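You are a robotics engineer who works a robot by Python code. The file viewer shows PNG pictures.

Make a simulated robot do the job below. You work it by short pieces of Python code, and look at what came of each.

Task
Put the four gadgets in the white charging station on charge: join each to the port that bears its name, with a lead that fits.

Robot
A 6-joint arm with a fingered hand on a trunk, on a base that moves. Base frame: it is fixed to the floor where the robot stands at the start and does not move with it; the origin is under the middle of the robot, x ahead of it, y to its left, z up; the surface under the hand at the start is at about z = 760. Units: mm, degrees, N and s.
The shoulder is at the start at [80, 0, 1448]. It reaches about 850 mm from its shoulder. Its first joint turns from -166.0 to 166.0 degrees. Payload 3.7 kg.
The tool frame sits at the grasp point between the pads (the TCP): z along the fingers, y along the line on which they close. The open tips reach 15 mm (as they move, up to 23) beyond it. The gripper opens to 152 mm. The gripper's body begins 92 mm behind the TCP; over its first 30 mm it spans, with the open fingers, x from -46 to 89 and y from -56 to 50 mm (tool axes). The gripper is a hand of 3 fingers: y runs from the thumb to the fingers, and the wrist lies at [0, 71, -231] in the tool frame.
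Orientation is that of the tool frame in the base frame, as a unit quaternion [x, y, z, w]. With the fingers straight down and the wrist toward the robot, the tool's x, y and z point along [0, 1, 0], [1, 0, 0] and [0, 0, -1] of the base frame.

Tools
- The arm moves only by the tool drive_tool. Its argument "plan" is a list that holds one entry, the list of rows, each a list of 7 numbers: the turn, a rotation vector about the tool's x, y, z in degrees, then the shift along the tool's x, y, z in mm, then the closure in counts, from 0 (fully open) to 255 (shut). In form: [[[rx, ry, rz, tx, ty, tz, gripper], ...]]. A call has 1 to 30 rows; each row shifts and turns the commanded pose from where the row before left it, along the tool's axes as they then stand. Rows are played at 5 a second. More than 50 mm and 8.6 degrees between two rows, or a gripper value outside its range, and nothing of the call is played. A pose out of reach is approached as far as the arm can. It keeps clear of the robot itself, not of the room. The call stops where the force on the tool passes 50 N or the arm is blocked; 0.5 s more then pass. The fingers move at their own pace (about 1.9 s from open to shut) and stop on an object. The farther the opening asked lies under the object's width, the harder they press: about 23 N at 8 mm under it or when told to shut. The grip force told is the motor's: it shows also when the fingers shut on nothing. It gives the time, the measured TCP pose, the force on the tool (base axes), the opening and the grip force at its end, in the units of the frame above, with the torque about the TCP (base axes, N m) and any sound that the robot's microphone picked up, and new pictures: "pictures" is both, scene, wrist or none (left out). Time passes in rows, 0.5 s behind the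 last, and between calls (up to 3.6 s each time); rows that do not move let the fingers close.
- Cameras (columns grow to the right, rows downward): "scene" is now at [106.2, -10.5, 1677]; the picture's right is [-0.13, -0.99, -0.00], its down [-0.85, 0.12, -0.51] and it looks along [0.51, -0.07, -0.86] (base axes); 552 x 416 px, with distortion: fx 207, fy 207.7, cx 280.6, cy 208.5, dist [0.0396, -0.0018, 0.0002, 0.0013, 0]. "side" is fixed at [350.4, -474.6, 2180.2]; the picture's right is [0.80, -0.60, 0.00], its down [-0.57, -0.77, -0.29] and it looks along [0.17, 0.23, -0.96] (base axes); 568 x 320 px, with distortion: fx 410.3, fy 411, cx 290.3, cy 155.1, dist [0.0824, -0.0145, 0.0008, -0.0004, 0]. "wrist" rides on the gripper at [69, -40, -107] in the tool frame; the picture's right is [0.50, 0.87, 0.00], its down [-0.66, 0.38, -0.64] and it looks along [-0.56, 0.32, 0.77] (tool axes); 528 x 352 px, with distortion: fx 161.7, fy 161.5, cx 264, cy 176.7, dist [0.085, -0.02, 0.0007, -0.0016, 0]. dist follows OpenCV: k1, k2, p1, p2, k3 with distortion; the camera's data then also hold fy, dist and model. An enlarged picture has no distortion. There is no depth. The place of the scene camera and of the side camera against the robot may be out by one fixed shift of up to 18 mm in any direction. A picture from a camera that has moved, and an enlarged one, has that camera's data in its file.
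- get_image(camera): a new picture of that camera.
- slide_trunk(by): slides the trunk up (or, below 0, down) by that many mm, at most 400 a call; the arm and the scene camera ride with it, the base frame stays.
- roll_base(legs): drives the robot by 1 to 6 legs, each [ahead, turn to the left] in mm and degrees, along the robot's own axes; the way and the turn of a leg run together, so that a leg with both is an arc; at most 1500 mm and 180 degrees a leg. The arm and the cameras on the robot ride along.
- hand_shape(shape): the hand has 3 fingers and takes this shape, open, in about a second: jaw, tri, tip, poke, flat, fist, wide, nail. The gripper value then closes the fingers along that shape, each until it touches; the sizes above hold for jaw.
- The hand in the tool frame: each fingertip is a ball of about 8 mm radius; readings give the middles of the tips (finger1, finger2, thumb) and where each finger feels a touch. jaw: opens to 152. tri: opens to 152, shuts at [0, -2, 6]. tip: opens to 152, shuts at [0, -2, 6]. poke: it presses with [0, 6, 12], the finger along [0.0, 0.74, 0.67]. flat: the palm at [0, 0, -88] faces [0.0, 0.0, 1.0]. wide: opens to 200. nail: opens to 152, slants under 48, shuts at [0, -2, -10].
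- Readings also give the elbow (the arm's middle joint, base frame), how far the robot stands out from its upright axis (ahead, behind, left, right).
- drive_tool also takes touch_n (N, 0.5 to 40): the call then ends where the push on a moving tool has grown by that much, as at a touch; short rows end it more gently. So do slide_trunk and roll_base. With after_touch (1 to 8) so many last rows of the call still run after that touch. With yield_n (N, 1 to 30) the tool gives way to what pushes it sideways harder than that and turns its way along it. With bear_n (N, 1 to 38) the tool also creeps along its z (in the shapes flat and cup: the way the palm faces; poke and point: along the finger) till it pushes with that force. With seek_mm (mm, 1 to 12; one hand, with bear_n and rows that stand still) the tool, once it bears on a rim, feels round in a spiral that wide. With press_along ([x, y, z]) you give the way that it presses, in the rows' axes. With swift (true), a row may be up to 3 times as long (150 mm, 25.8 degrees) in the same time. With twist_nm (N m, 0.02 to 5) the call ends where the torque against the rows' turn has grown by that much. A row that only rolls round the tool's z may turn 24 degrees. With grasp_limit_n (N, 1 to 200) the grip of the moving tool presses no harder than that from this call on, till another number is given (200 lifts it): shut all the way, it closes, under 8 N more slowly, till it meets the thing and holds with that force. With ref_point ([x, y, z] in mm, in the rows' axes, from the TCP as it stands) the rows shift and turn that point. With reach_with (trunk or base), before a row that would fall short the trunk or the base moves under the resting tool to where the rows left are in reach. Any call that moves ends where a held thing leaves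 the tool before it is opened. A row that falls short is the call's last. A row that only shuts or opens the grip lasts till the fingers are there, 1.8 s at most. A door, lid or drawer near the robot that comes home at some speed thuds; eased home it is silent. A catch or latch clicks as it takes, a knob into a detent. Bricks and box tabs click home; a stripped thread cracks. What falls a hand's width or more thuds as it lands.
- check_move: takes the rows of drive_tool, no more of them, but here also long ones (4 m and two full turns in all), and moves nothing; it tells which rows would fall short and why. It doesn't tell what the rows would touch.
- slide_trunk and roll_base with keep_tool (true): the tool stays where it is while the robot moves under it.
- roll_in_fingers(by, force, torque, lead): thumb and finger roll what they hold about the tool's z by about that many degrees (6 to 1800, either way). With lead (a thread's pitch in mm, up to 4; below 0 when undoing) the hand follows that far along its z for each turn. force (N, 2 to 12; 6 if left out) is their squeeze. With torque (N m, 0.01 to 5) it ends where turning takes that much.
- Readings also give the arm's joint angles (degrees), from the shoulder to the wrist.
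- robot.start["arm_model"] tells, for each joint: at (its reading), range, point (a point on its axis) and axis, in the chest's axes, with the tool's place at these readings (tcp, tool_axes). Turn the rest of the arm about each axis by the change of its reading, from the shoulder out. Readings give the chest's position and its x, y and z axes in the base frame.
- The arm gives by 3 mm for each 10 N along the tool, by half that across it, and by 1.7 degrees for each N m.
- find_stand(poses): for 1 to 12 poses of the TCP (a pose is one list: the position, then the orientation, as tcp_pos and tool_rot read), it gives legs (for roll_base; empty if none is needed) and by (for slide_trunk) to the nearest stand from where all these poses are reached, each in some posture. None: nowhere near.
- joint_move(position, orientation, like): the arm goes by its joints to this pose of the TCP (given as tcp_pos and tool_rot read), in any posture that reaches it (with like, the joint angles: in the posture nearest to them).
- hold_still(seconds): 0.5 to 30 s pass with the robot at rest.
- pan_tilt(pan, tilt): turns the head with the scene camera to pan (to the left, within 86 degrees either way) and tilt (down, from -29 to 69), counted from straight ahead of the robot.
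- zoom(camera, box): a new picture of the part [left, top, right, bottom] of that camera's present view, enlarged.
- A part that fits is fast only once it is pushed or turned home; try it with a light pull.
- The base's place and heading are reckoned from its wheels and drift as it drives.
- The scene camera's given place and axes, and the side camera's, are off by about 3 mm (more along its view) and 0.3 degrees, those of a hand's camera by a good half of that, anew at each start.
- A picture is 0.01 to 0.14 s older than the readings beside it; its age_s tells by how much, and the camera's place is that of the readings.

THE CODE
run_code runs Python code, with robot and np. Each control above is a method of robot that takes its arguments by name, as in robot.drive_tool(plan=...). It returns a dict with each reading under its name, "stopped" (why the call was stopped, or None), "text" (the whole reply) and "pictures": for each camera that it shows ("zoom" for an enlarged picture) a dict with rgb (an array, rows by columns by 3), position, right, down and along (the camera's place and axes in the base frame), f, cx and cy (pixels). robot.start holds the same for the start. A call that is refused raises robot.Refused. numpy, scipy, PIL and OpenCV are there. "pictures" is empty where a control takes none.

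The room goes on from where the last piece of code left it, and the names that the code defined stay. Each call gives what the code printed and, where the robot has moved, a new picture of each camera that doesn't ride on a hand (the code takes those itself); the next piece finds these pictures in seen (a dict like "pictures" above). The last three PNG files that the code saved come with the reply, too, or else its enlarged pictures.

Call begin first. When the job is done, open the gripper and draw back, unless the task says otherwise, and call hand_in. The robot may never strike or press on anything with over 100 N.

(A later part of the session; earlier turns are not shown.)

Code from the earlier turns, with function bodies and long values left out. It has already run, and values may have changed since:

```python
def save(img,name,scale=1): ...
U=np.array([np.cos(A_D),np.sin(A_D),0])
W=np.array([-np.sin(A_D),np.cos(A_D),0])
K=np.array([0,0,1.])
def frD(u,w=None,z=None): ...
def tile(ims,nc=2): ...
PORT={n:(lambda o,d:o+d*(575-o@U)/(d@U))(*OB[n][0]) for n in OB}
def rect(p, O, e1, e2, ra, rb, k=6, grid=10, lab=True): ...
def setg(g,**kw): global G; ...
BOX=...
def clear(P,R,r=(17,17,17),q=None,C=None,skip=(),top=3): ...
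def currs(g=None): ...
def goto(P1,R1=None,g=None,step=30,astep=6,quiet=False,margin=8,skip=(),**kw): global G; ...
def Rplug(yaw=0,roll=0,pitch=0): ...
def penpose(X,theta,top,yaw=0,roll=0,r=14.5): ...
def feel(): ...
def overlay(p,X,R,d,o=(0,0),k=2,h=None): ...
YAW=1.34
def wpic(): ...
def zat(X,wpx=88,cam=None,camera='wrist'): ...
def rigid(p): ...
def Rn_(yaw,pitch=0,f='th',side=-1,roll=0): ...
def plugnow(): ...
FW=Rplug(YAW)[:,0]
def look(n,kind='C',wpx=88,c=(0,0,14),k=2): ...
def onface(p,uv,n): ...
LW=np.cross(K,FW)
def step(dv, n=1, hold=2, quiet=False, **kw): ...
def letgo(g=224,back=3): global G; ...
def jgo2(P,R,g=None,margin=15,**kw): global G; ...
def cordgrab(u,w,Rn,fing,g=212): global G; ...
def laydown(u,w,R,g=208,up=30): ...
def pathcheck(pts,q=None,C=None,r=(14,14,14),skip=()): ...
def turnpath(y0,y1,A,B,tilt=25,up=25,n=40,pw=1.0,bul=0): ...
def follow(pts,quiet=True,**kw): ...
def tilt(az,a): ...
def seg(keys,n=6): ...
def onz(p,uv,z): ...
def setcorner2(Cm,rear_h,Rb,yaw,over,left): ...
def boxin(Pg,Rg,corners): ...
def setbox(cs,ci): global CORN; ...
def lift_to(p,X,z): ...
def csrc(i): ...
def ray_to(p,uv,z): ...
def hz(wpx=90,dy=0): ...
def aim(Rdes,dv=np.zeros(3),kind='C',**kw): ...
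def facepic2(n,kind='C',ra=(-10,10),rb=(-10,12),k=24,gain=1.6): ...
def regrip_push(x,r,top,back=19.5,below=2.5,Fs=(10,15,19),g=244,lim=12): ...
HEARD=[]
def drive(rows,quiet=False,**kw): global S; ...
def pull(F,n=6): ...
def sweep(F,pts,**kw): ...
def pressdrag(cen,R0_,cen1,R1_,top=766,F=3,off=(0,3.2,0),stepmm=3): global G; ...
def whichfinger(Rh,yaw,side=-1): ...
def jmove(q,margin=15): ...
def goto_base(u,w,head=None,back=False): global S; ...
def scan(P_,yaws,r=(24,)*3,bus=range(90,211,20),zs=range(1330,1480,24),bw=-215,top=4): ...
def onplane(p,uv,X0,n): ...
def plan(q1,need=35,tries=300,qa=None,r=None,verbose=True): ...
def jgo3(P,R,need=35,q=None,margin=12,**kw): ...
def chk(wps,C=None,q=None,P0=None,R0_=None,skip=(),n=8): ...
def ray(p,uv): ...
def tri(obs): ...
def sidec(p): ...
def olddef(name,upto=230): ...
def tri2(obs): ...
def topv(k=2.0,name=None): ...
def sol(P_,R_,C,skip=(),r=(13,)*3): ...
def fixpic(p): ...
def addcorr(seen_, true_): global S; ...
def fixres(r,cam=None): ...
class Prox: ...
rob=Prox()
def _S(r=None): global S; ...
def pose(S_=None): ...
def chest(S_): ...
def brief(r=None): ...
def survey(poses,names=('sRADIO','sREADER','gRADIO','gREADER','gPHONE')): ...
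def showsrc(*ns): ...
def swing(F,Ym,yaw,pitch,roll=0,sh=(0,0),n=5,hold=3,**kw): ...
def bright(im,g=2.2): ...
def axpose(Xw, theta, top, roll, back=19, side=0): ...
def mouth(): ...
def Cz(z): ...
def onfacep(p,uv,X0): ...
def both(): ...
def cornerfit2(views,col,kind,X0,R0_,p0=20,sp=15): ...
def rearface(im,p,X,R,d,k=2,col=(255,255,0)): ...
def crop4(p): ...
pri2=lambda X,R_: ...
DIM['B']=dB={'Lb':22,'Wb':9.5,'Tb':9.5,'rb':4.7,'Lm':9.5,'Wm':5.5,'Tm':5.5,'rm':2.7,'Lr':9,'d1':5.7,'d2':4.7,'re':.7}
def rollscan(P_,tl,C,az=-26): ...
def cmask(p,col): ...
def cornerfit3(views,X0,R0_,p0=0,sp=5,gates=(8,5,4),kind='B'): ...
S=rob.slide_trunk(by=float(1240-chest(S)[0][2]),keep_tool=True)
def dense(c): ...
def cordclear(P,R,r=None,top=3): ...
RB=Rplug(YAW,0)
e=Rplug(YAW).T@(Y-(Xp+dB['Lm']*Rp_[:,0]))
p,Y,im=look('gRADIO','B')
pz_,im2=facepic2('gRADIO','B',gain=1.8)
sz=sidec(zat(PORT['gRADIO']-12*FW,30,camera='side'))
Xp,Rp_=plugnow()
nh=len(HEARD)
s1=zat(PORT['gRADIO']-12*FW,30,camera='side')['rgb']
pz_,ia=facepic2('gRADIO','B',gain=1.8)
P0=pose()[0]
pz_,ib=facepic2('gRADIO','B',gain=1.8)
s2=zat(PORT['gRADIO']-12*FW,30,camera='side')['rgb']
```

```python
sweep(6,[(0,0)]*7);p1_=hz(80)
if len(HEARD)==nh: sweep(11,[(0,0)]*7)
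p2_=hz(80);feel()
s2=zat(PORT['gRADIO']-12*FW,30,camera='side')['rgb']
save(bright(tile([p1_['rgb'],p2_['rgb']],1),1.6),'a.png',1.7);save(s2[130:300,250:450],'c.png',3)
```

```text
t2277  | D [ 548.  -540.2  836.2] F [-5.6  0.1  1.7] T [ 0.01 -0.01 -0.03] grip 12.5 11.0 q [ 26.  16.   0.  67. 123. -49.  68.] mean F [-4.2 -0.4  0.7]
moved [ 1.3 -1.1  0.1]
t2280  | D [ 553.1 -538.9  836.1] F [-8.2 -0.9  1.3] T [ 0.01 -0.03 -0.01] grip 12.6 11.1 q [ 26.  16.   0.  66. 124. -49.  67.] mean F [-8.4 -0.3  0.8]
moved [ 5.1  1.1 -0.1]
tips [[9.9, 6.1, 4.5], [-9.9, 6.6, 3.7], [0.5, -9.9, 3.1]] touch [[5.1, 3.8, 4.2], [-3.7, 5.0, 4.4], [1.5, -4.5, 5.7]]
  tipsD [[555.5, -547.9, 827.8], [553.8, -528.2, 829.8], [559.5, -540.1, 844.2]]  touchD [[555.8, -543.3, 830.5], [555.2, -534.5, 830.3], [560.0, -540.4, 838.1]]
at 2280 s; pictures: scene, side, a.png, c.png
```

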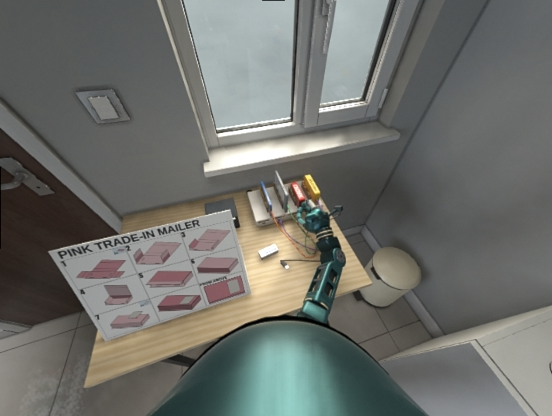

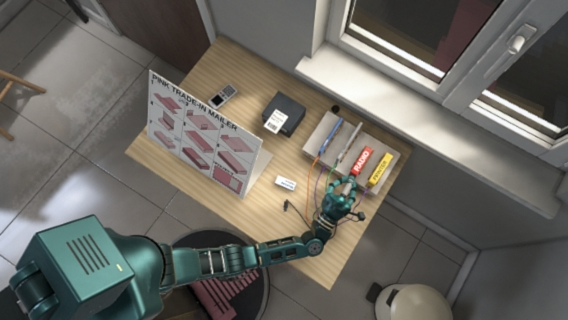

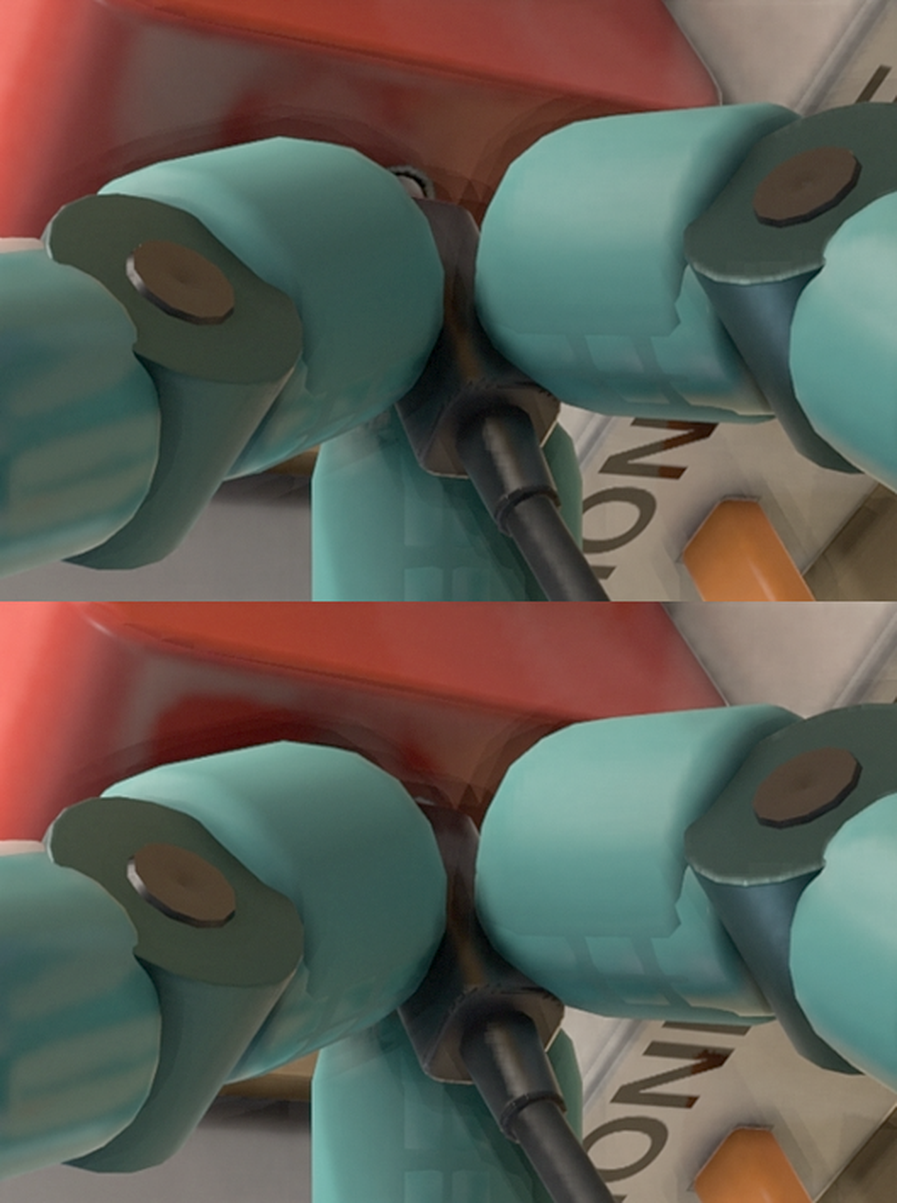

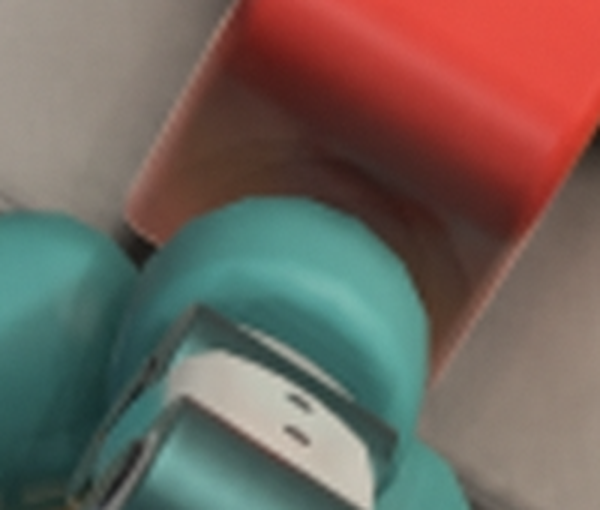

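```python
sweep(13,[(0,0)]*7);p1_=hz(80)
if len(HEARD)==nh: sweep(17,[(0,0)]*7)
p2_=hz(80);feel()
save(bright(tile([p1_['rgb'],p2_['rgb']],1),1.6),'a.png',1.7);print(HEARD[nh:])
```

```text
*** HEARD snap at 2282.0
t2282  | D [ 556.8 -540.   836.2] F [-13.3   0.6   0.9] T [-0.02  0.03 -0.01] grip 12.2 11.2 q [ 26.  17.   0.  65. 124. -49.  67.] mean F [-10.6  -0.1   0.5]
    {'heard': 'snap'}
moved [ 3.7 -1.2  0.1]
tips [[9.9, 6.1, 4.5], [-10.3, 6.1, 4.5], [-0.4, -8.6, 3.8]] touch [[4.5, 4.0, 3.9], [-4.3, 5.1, 4.0], [1.4, -4.4, 6.0]]
  tipsD [[559.2, -549.0, 827.8], [558.5, -528.9, 830.1], [563.4, -540.2, 842.9]]  touchD [[559.2, -543.8, 830.6], [558.6, -535.0, 830.5], [564.0, -541.4, 838.0]]
[(2282.0, 'snap')]
at 2282 s; pictures: scene, side, a.png
```

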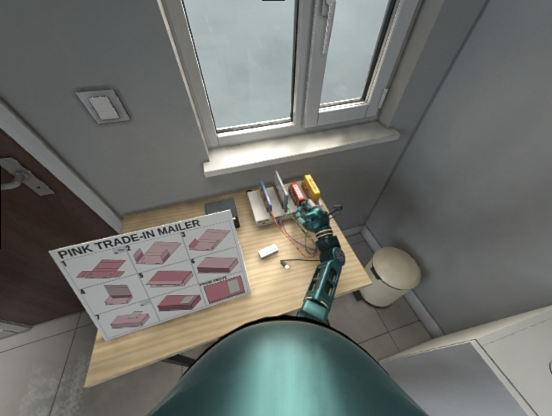

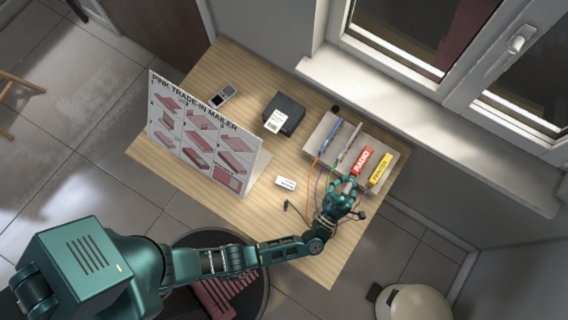

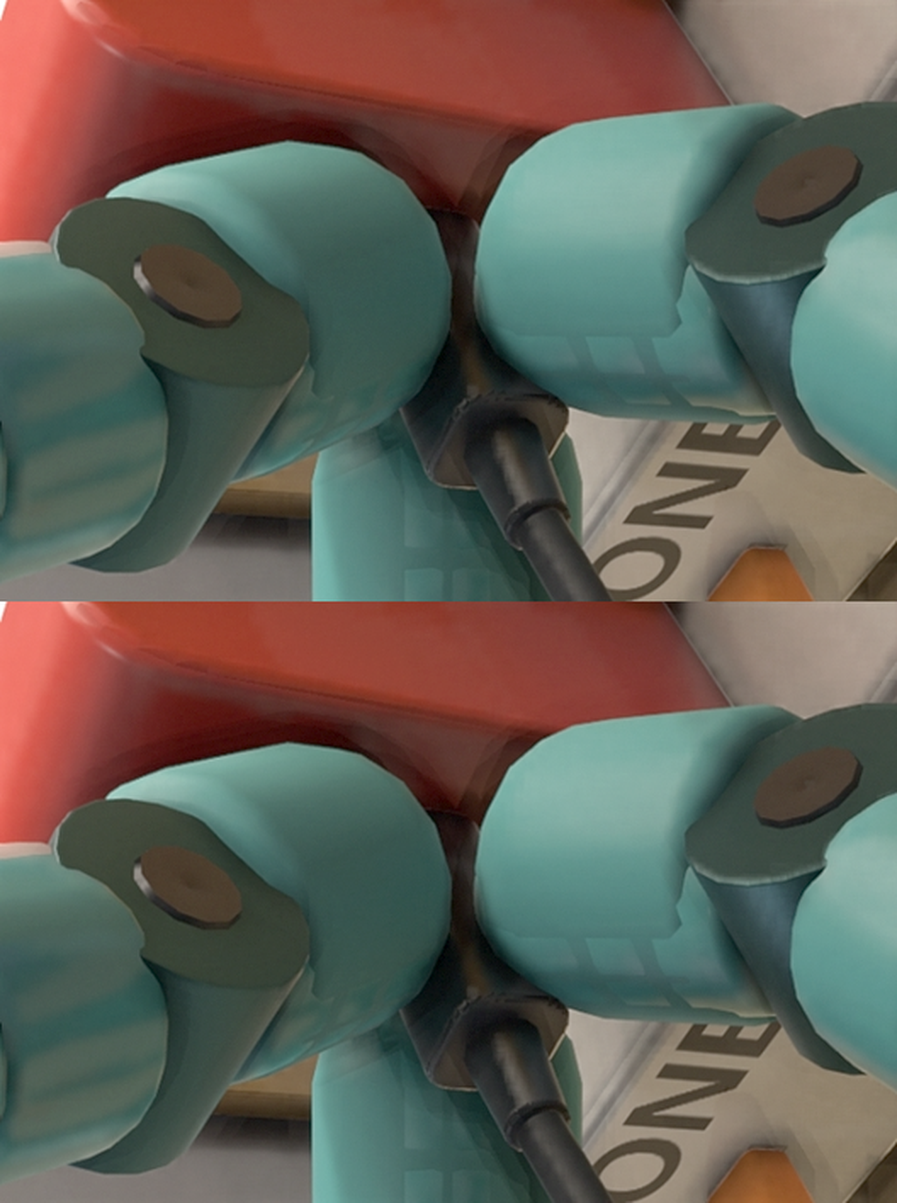

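```python
sweep(5,[(0,0)]*5)
letgo(222,2)
G=205;step([0,0,0],hold=3);feel()
i0=hz(110)['rgb']
step(14*K-6*FW,3,1);step(30*K-20*FW,3,2);feel()
save(bright(i0,1.5),'b.png',2);save(wpic()['rgb'],'a.png',2)
```

```text
t2284  | D [ 554.1 -539.1  837. ] F [-4.9  0.2  0.2] T [-0.02 -0.02  0.02] grip 12.4 11.3 q [ 26.  16.   0.  66. 124. -49.  67.] mean F [-7.2 -0.3  0.1]
moved [-2.7  1.   0.8]
F [-1.4  0.6  2.3]
t2288  | D [ 552.5 -539.1  835. ] F [-2.4  0.4 -0.4] T [-0.    0.02 -0.01] grip 19.5 0.1 q [ 26.  16.   0.  66. 124. -49.  68.] mean F [-1.2  0.  -0.4]
tips [[14.9, 9.1, 6.3], [-14.7, 8.8, 5.8], [-0.1, -16.2, 4.7]] touch [None, None, [0.6, -18.7, 15.3]]
  tipsD [[555.6, -552.6, 822.7], [554.2, -523.3, 826.4], [562.6, -540.1, 848.4]]  touchD [None, None, [573.5, -540.3, 846.9]]
t2289  | D [ 550.5 -538.8  835.7] F [-7.1  0.5  0.3] T [-0.02 -0.09  0.  ] grip 29.0 0.0 q [ 26.  16.   0.  66. 124. -50.  67.] mean F [-5.2  0.3 -0.1]
tips [[20.8, 11.8, 5.7], [-20.1, 12.0, 6.1], [0.3, -22.7, 6.0]] touch [None, None, [1.8, -25.1, 15.6]]
  tipsD [[552.4, -558.0, 820.4], [551.3, -517.3, 824.6], [564.2, -540.8, 854.7]]  touchD [None, None, [574.1, -541.8, 853.4]]
t2290  | D [ 548.4 -540.   849.6] F [-0.3 -0.2  0.9] T [-0.    0.02 -0.03] grip 28.0 0.1 q [ 27.  15.   0.  71. 120. -48.  72.] 
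t2291  | D [ 528.7 -541.1  879.9] F [ 0.3 -0.1  0.6] T [-0.    0.04 -0.03] grip 29.1 0.0 q [ 29.  11.   0.  83. 113. -46.  84.] mean F [-0.6  0.2  0.1]
tips [[20.8, 11.8, 5.7], [-20.1, 12.0, 6.1], [0.7, -22.8, 5.8]] touch None
  tipsD [[530.4, -560.3, 864.6], [529.4, -519.6, 868.8], [542.2, -543.5, 899.0]]  touchD []
at 2291 s; pictures: scene, side, b.png, a.png
```

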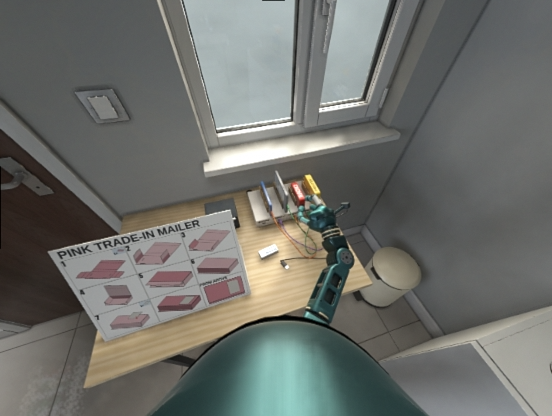

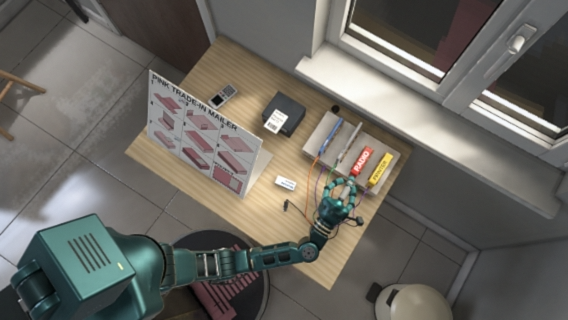

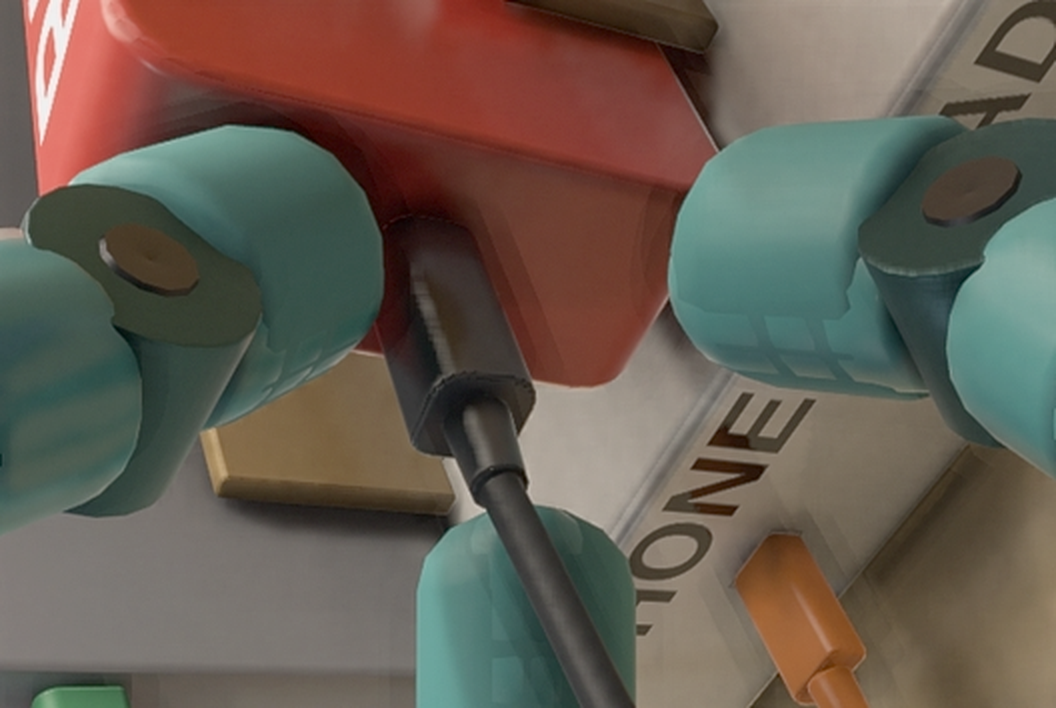

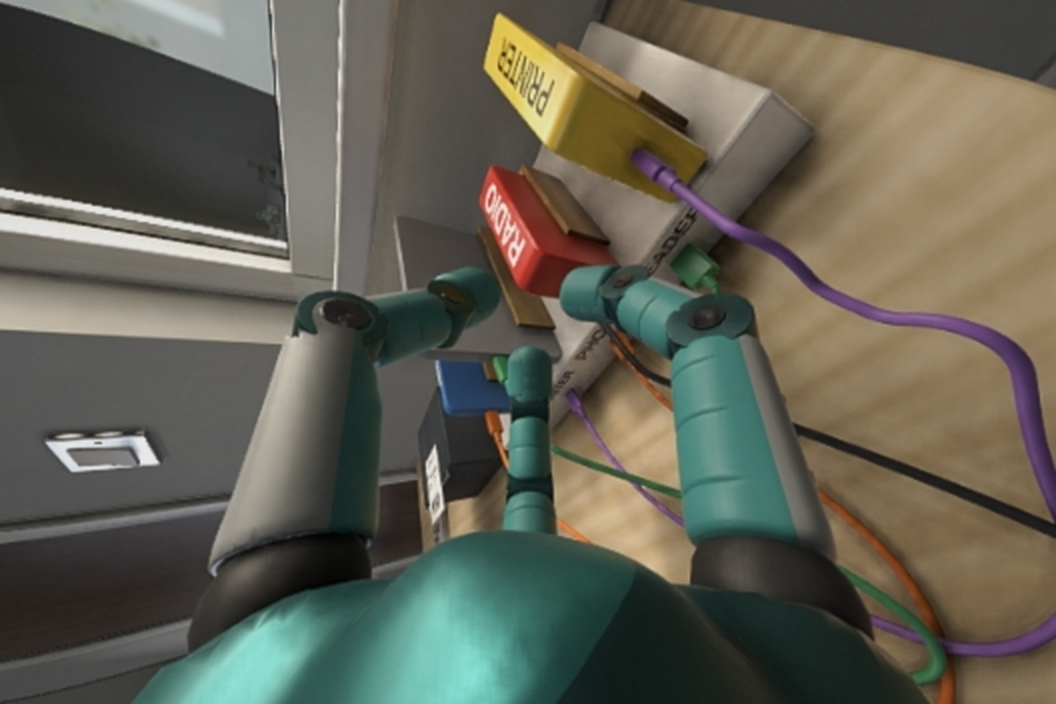

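```python
BOX['b1']=([540,-545,828],[574,-533,840])
print(HEARD)
a=zat(PORT['gPRINTER']-10*FW,50);save(bright(a['rgb'],1.4),'a.png',2)
b=zat(PORT['gPRINTER']-10*FW,30,camera='side');save(b['rgb'],'b.png',2)
step(40*K-40*FW,3,1,True)
topv(2,'c.png')
```

```text
[(1734.9, 'snap'), (1861.2, 'snap'), (1997.7, 'snap'), (2282.0, 'snap')]
at 2293 s; pictures: scene, side, a.png, b.png, c.png
```

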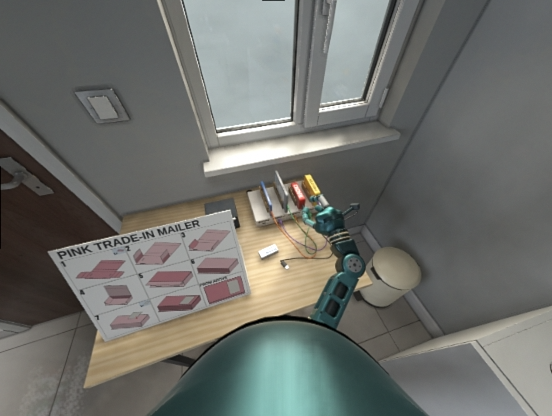

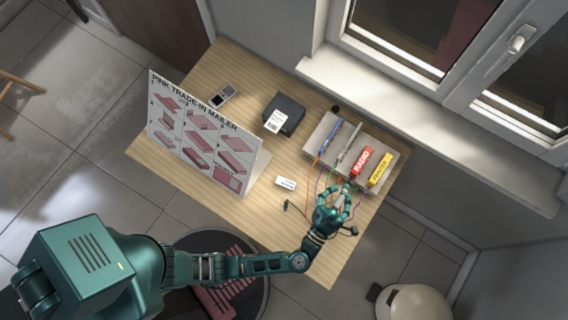

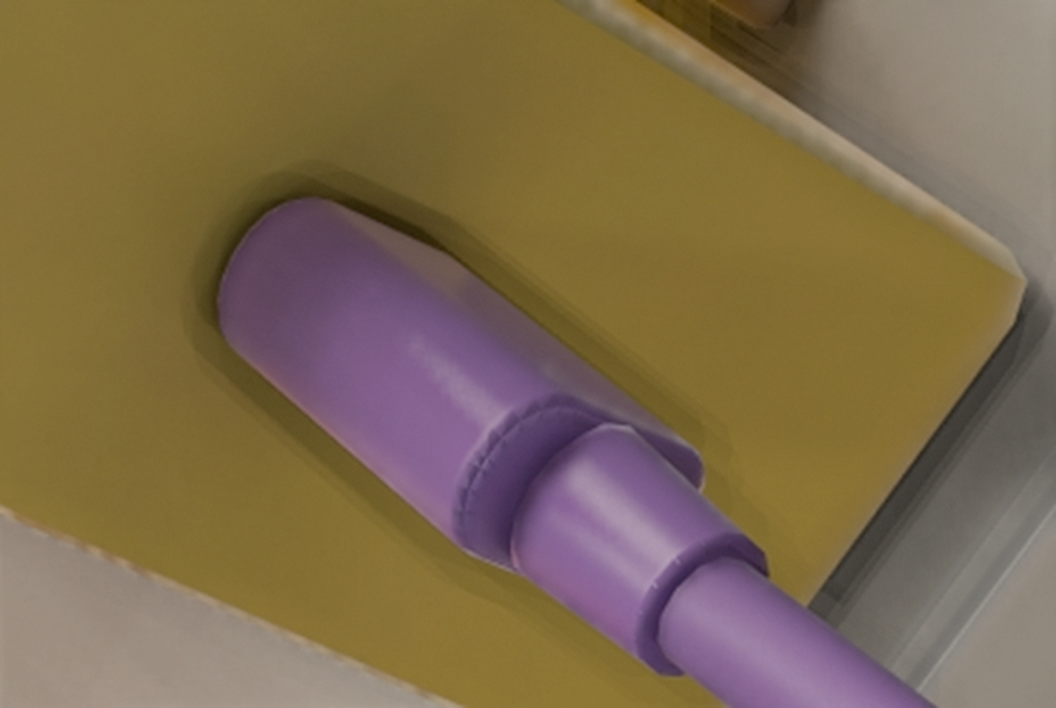

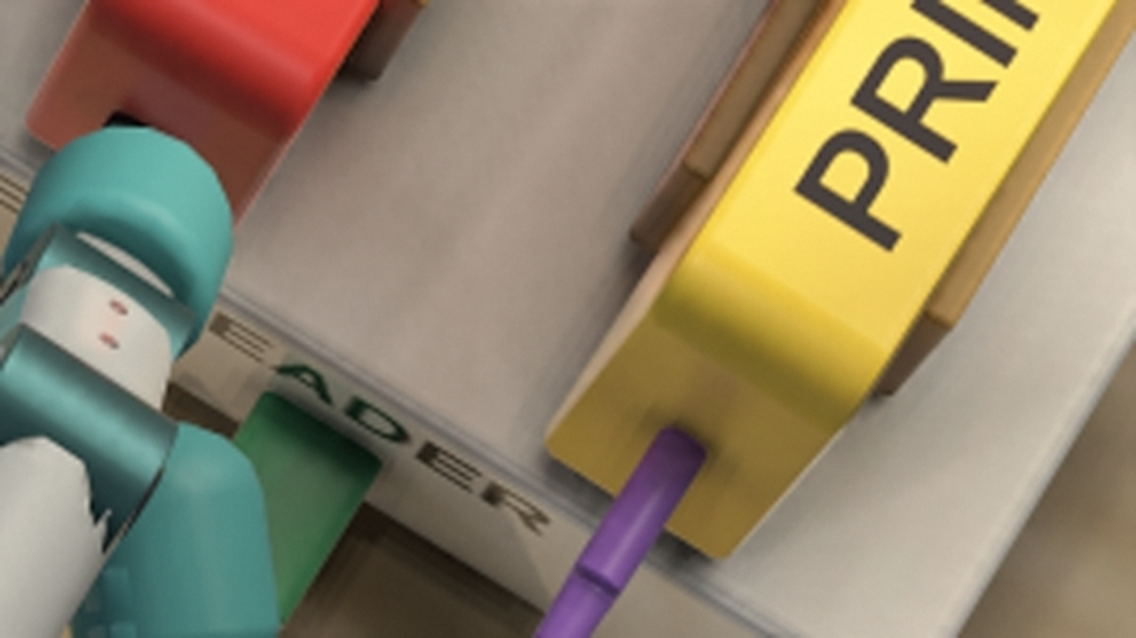

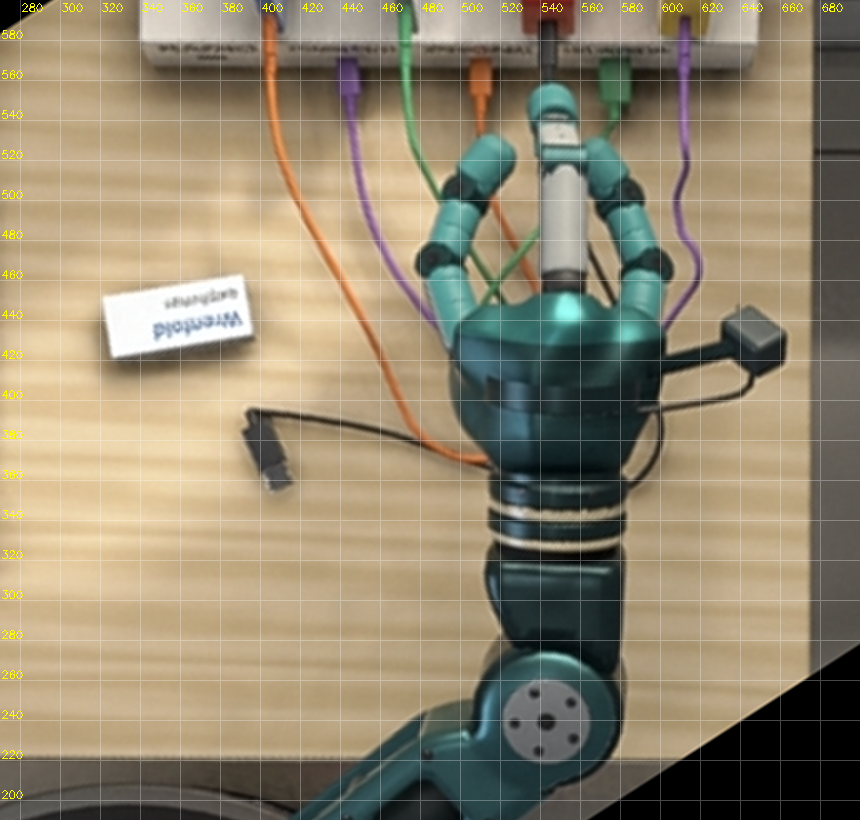

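```python
goto(frD(420,-500,960),penpose(frD(0,0,0),50,'th',10)[1],step=25,quiet=True)
S=rob.slide_trunk(by=1375-S['chest position'][2],keep_tool=True)
goto(frD(380,-450,920),Rn_(130),step=20,astep=6,quiet=True)
print(clear(*pose(),(84,84,84)))
S=rob.hand_shape(shape='nail');G=0;setg(196,grasp_limit_n=200)
goto(frD(345,-400,840),Rn_(140),step=20,astep=6)
pw=rigid(wpic());save(rect(pw,frD(0,0,763),-W,U,(320,640),(280,500),3.2,20),'a.png');save(pw['rgb'],'b.png',2)
pz=zat(frD(375,-490,764),90);save(pz['rgb'],'c.png',2)
```

```text
[(102.8, 'sign', 'th'), (113.2, 'o2', 'th'), (119.9, 'phone', 'th')]
t2304  | D [ 343.9 -402.   839.7] F [ 0.6  0.1 -0.2] T [ 0.01  0.01 -0.01] grip 34.4 0.1 q [ 15.   3.   0. 103.  40. -96. 107.]
at 2304 s; pictures: scene, side, a.png, b.png, c.png
```

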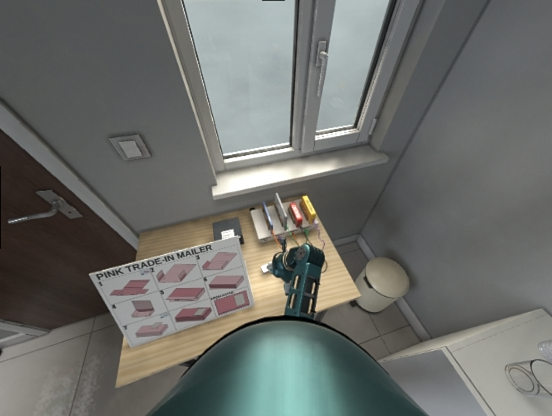

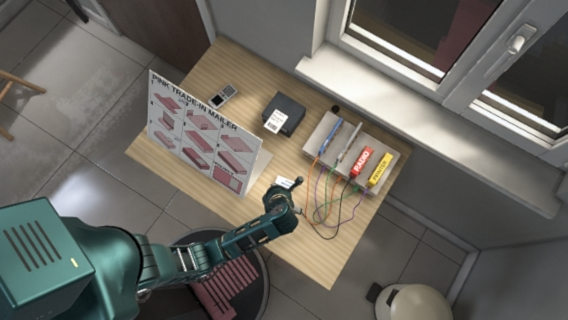

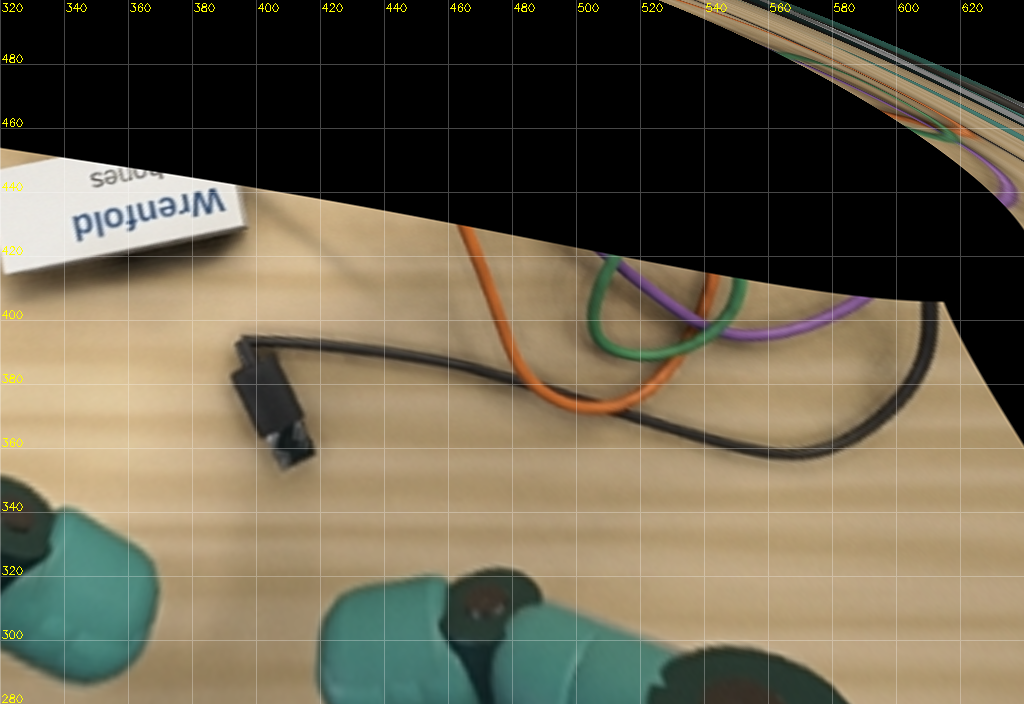

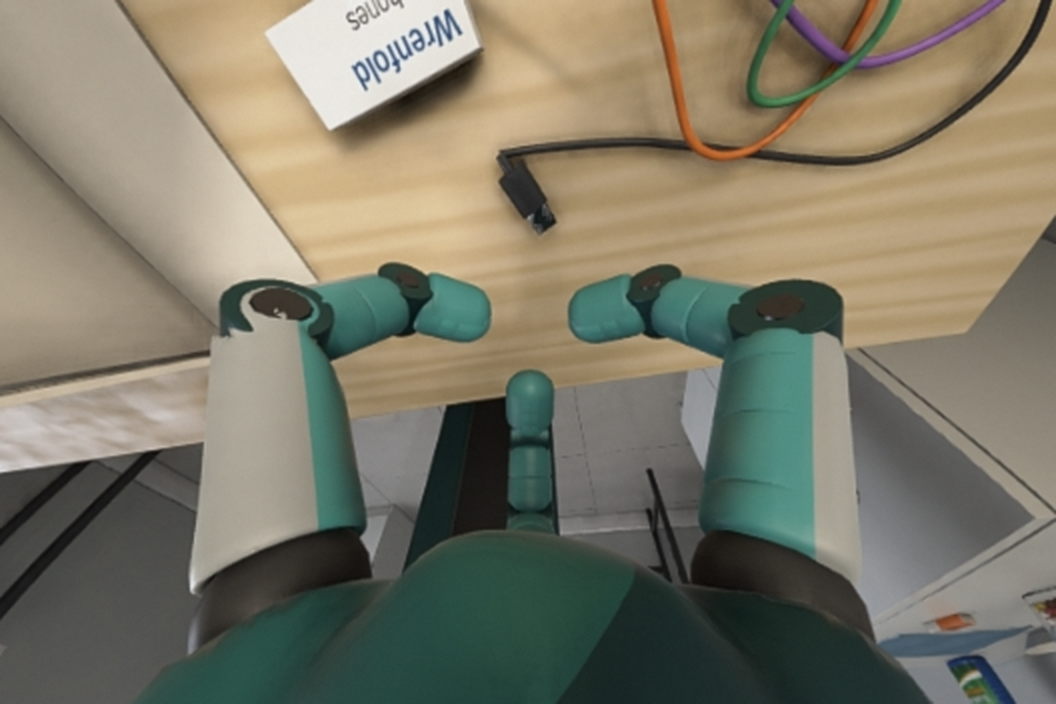

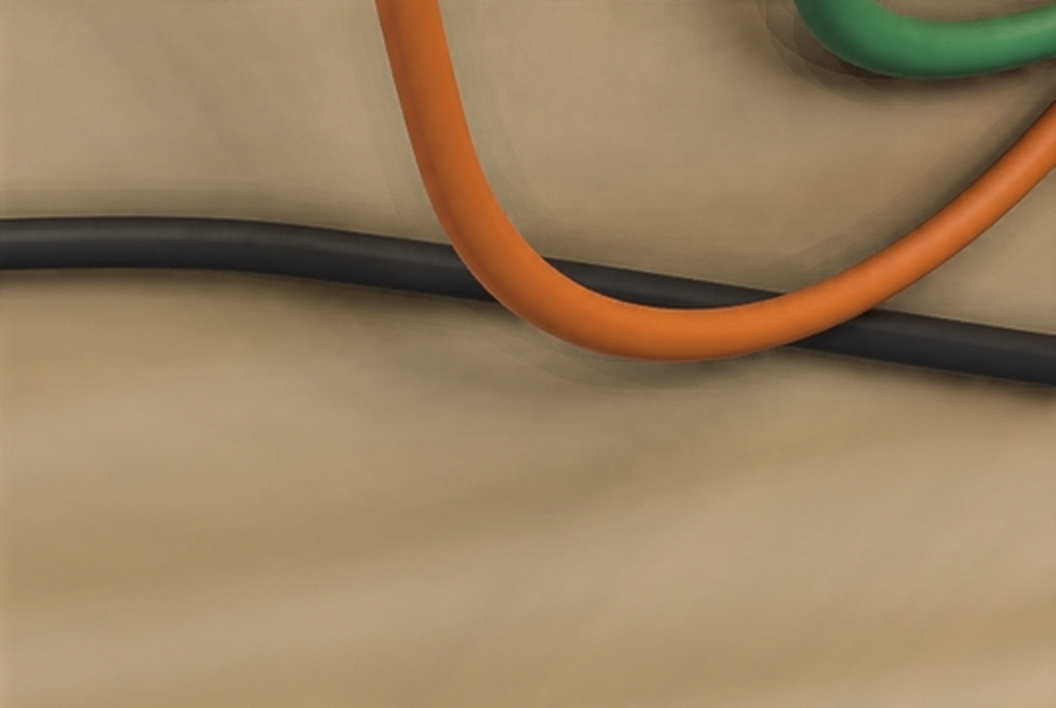

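```python
setg(250,grasp_limit_n=4)
Rs=Rn_(140)
goto(frD(362,-440,785),Rs,step=12,quiet=True)
goto(frD(362,-440,766),Rs,step=4,margin=0,skip=('desk',),touch_n=2,quiet=True)
step(-10*K,8,0,touch_n=1.5);step(1.3*K,1,2);feel()
ims=[hz(160)['rgb']]
for a,b in (((362,-440),(356,-415)),((356,-415),(356,-395)),((356,-395),(362,-376))):
    step(frD(b[0]-a[0],b[1]-a[1],0),7,1,True,touch_n=3);ims.append(hz(160)['rgb'])
step(frD(-4,-2,8),2,0,True);step(50*K,3,2)
pw=rigid(wpic());save(rect(pw,frD(0,0,763),-W,U,(320,560),(300,460),4,20),'a.png');save(tile(ims),'b.png',1.3);topv(2,'c.png')
```

```text
t2312 STOP: stopped in row 8: the force on the tool changed by as much as was aske | D [ 361.1 -438.6  759.3] F [ 0.2 -0.3 -0.3] T [-0.01 -0.02 -0.01] grip 3.6 0.0 q [ 19.  10.   0.  76.  40. -84.  92.] 
t2312  | D [ 361.  -440.4  760.4] F [ 0.5  0.3 -0.1] T [ 0.02  0.   -0.01] grip 3.6 0.0 q [ 19.   9.   0.  77.  40. -84.  92.] mean F [ 0.1 -0.3 -0.3]
tips [[8.6, 5.1, -10.3], [-8.1, 4.6, -9.6], [0.2, -10.6, -9.9]] touch None
  tipsD [[364.4, -449.8, 770.7], [351.9, -438.7, 770.0], [368.0, -432.4, 770.3]]  touchD []
t2320  | D [ 356.  -378.2  817.9] F [ 0.2 -0.4 -0.3] T [-0.02 -0.    0.  ] grip 3.4 0.0 q [ 10.   3.   0.  98.  39. -90. 108.] mean F [ 0.1 -0.3  0.8]
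at 2320 s; pictures: scene, side, a.png, b.png, c.png
```

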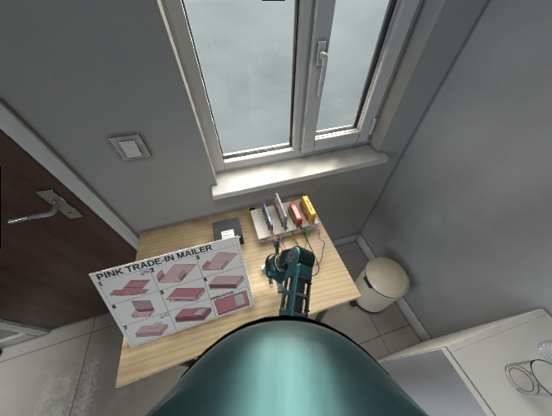

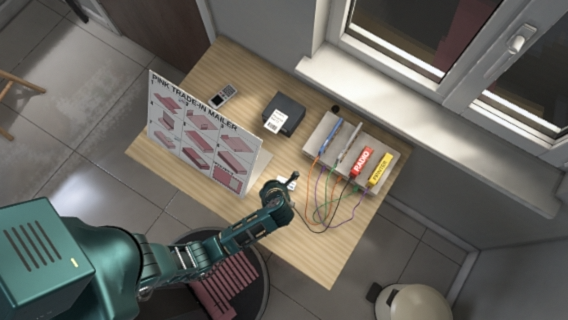

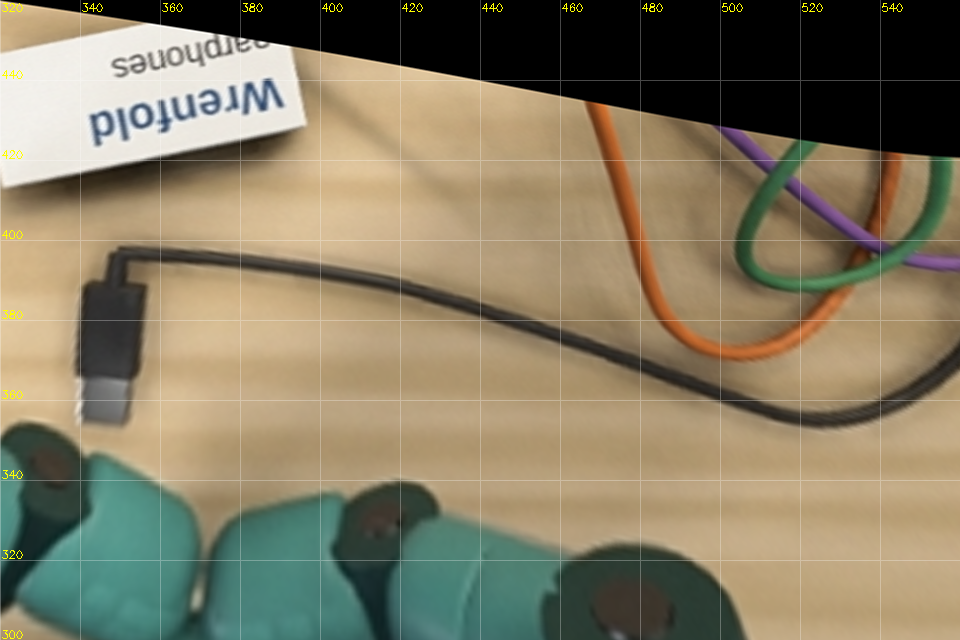

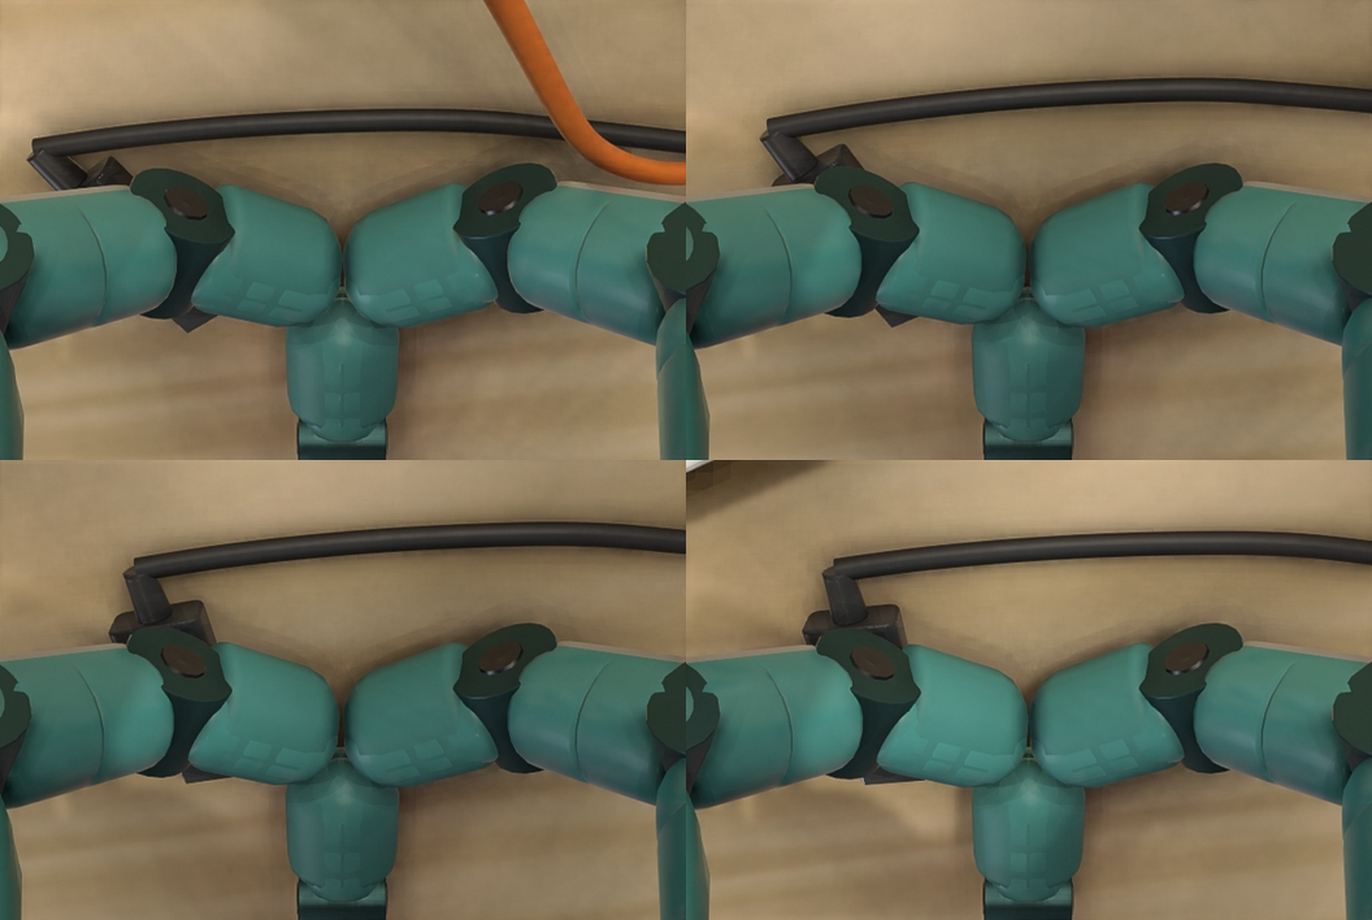

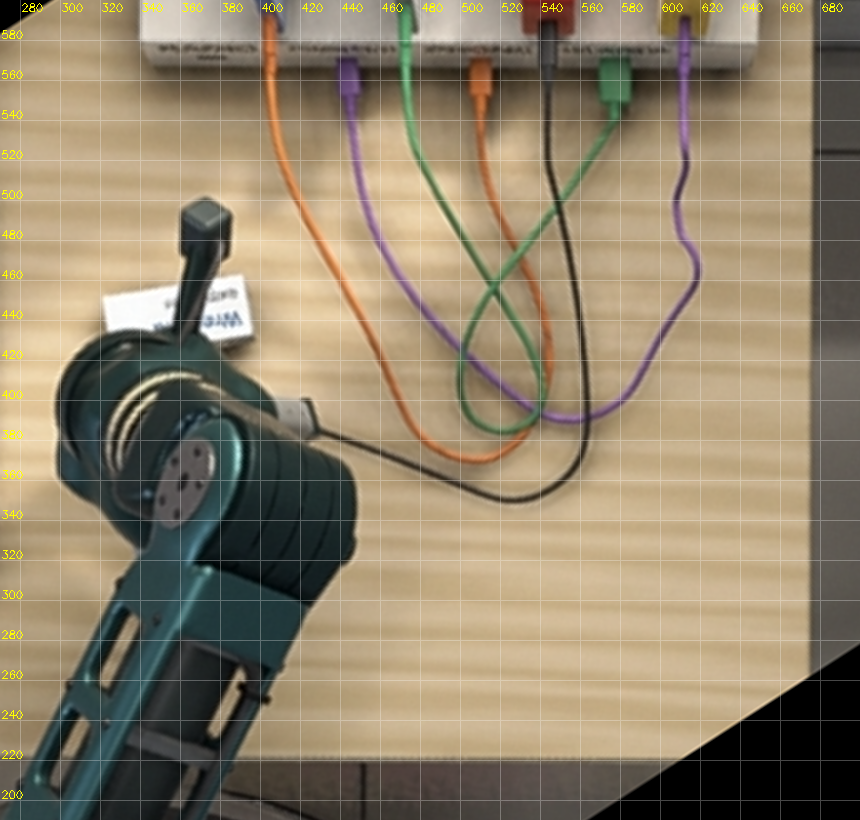

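```python
Ph=frD(404,-442,758);print(clear(Ph,Rs,currs(),skip=('desk',))[:3],cordclear(Ph,Rs))
goto(frD(404,-442,790),Rs,step=12,quiet=True,margin=3)
goto(frD(404,-442,766),Rs,step=4,margin=0,skip=('desk',),touch_n=2,quiet=True)
step(-10*K,8,0,touch_n=1.5);step(-.3*K,1,2)
ims=[topv(1.4)]
for d_ in ((-45,-12),(-40,-15),(-30,-15)):
    step(frD(d_[0],d_[1],0),12,1,touch_n=3);ims.append(wpic()['rgb'])
    if S['stopped']: break
save(tile(ims[1:]),'b.png',1.3);topv(2,'c.png')
```

```text
[(1.6, 'ear', 'th'), (40.0, 'g1', 'cam'), (54.8, 'o2', 'cam')] [(1, 'gS', 'f1'), (1, 'oG', 'f1'), (25, 'gR', 'cam')]
t2326 STOP: stopped in row 8: the force on the tool changed by as much as was aske | D [ 403.6 -440.2  758.5] F [ 0.1 -0.7  0.2] T [-0.03 -0.03  0.03] grip 3.5 0.1 q [ 16.  16.   0.  67.  41. -79.  92.] 
t2327  | D [ 403.6 -440.2  758.6] F [ 0.9 -0.3  2.4] T [ 0.03 -0.03  0.02] grip 3.0 0.0 q [ 16.  16.   0.  67.  41. -79.  92.] mean F [0.3 0.2 1.8]
t2330  | D [ 358.6 -453.4  757.9] F [0.8 0.4 2.7] T [0.01 0.05 0.01] grip 3.2 0.1 q [ 21.  11.   0.  75.  41. -85.  89.] 
t2332  | D [ 317.7 -467.7  759. ] F [1.1 0.3 3.7] T [-0.01  0.05  0.01] grip 3.6 0.0 q [ 28.   7.   0.  80.  40. -90.  85.] 
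t2336  | D [ 287.5 -483.   758.5] F [0.9 0.7 3.6] T [0.01 0.02 0.01] grip 3.5 0.1 q [ 33.   5.   0.  82.  40. -94.  81.]
at 2336 s; pictures: scene, side, b.png, c.png
```

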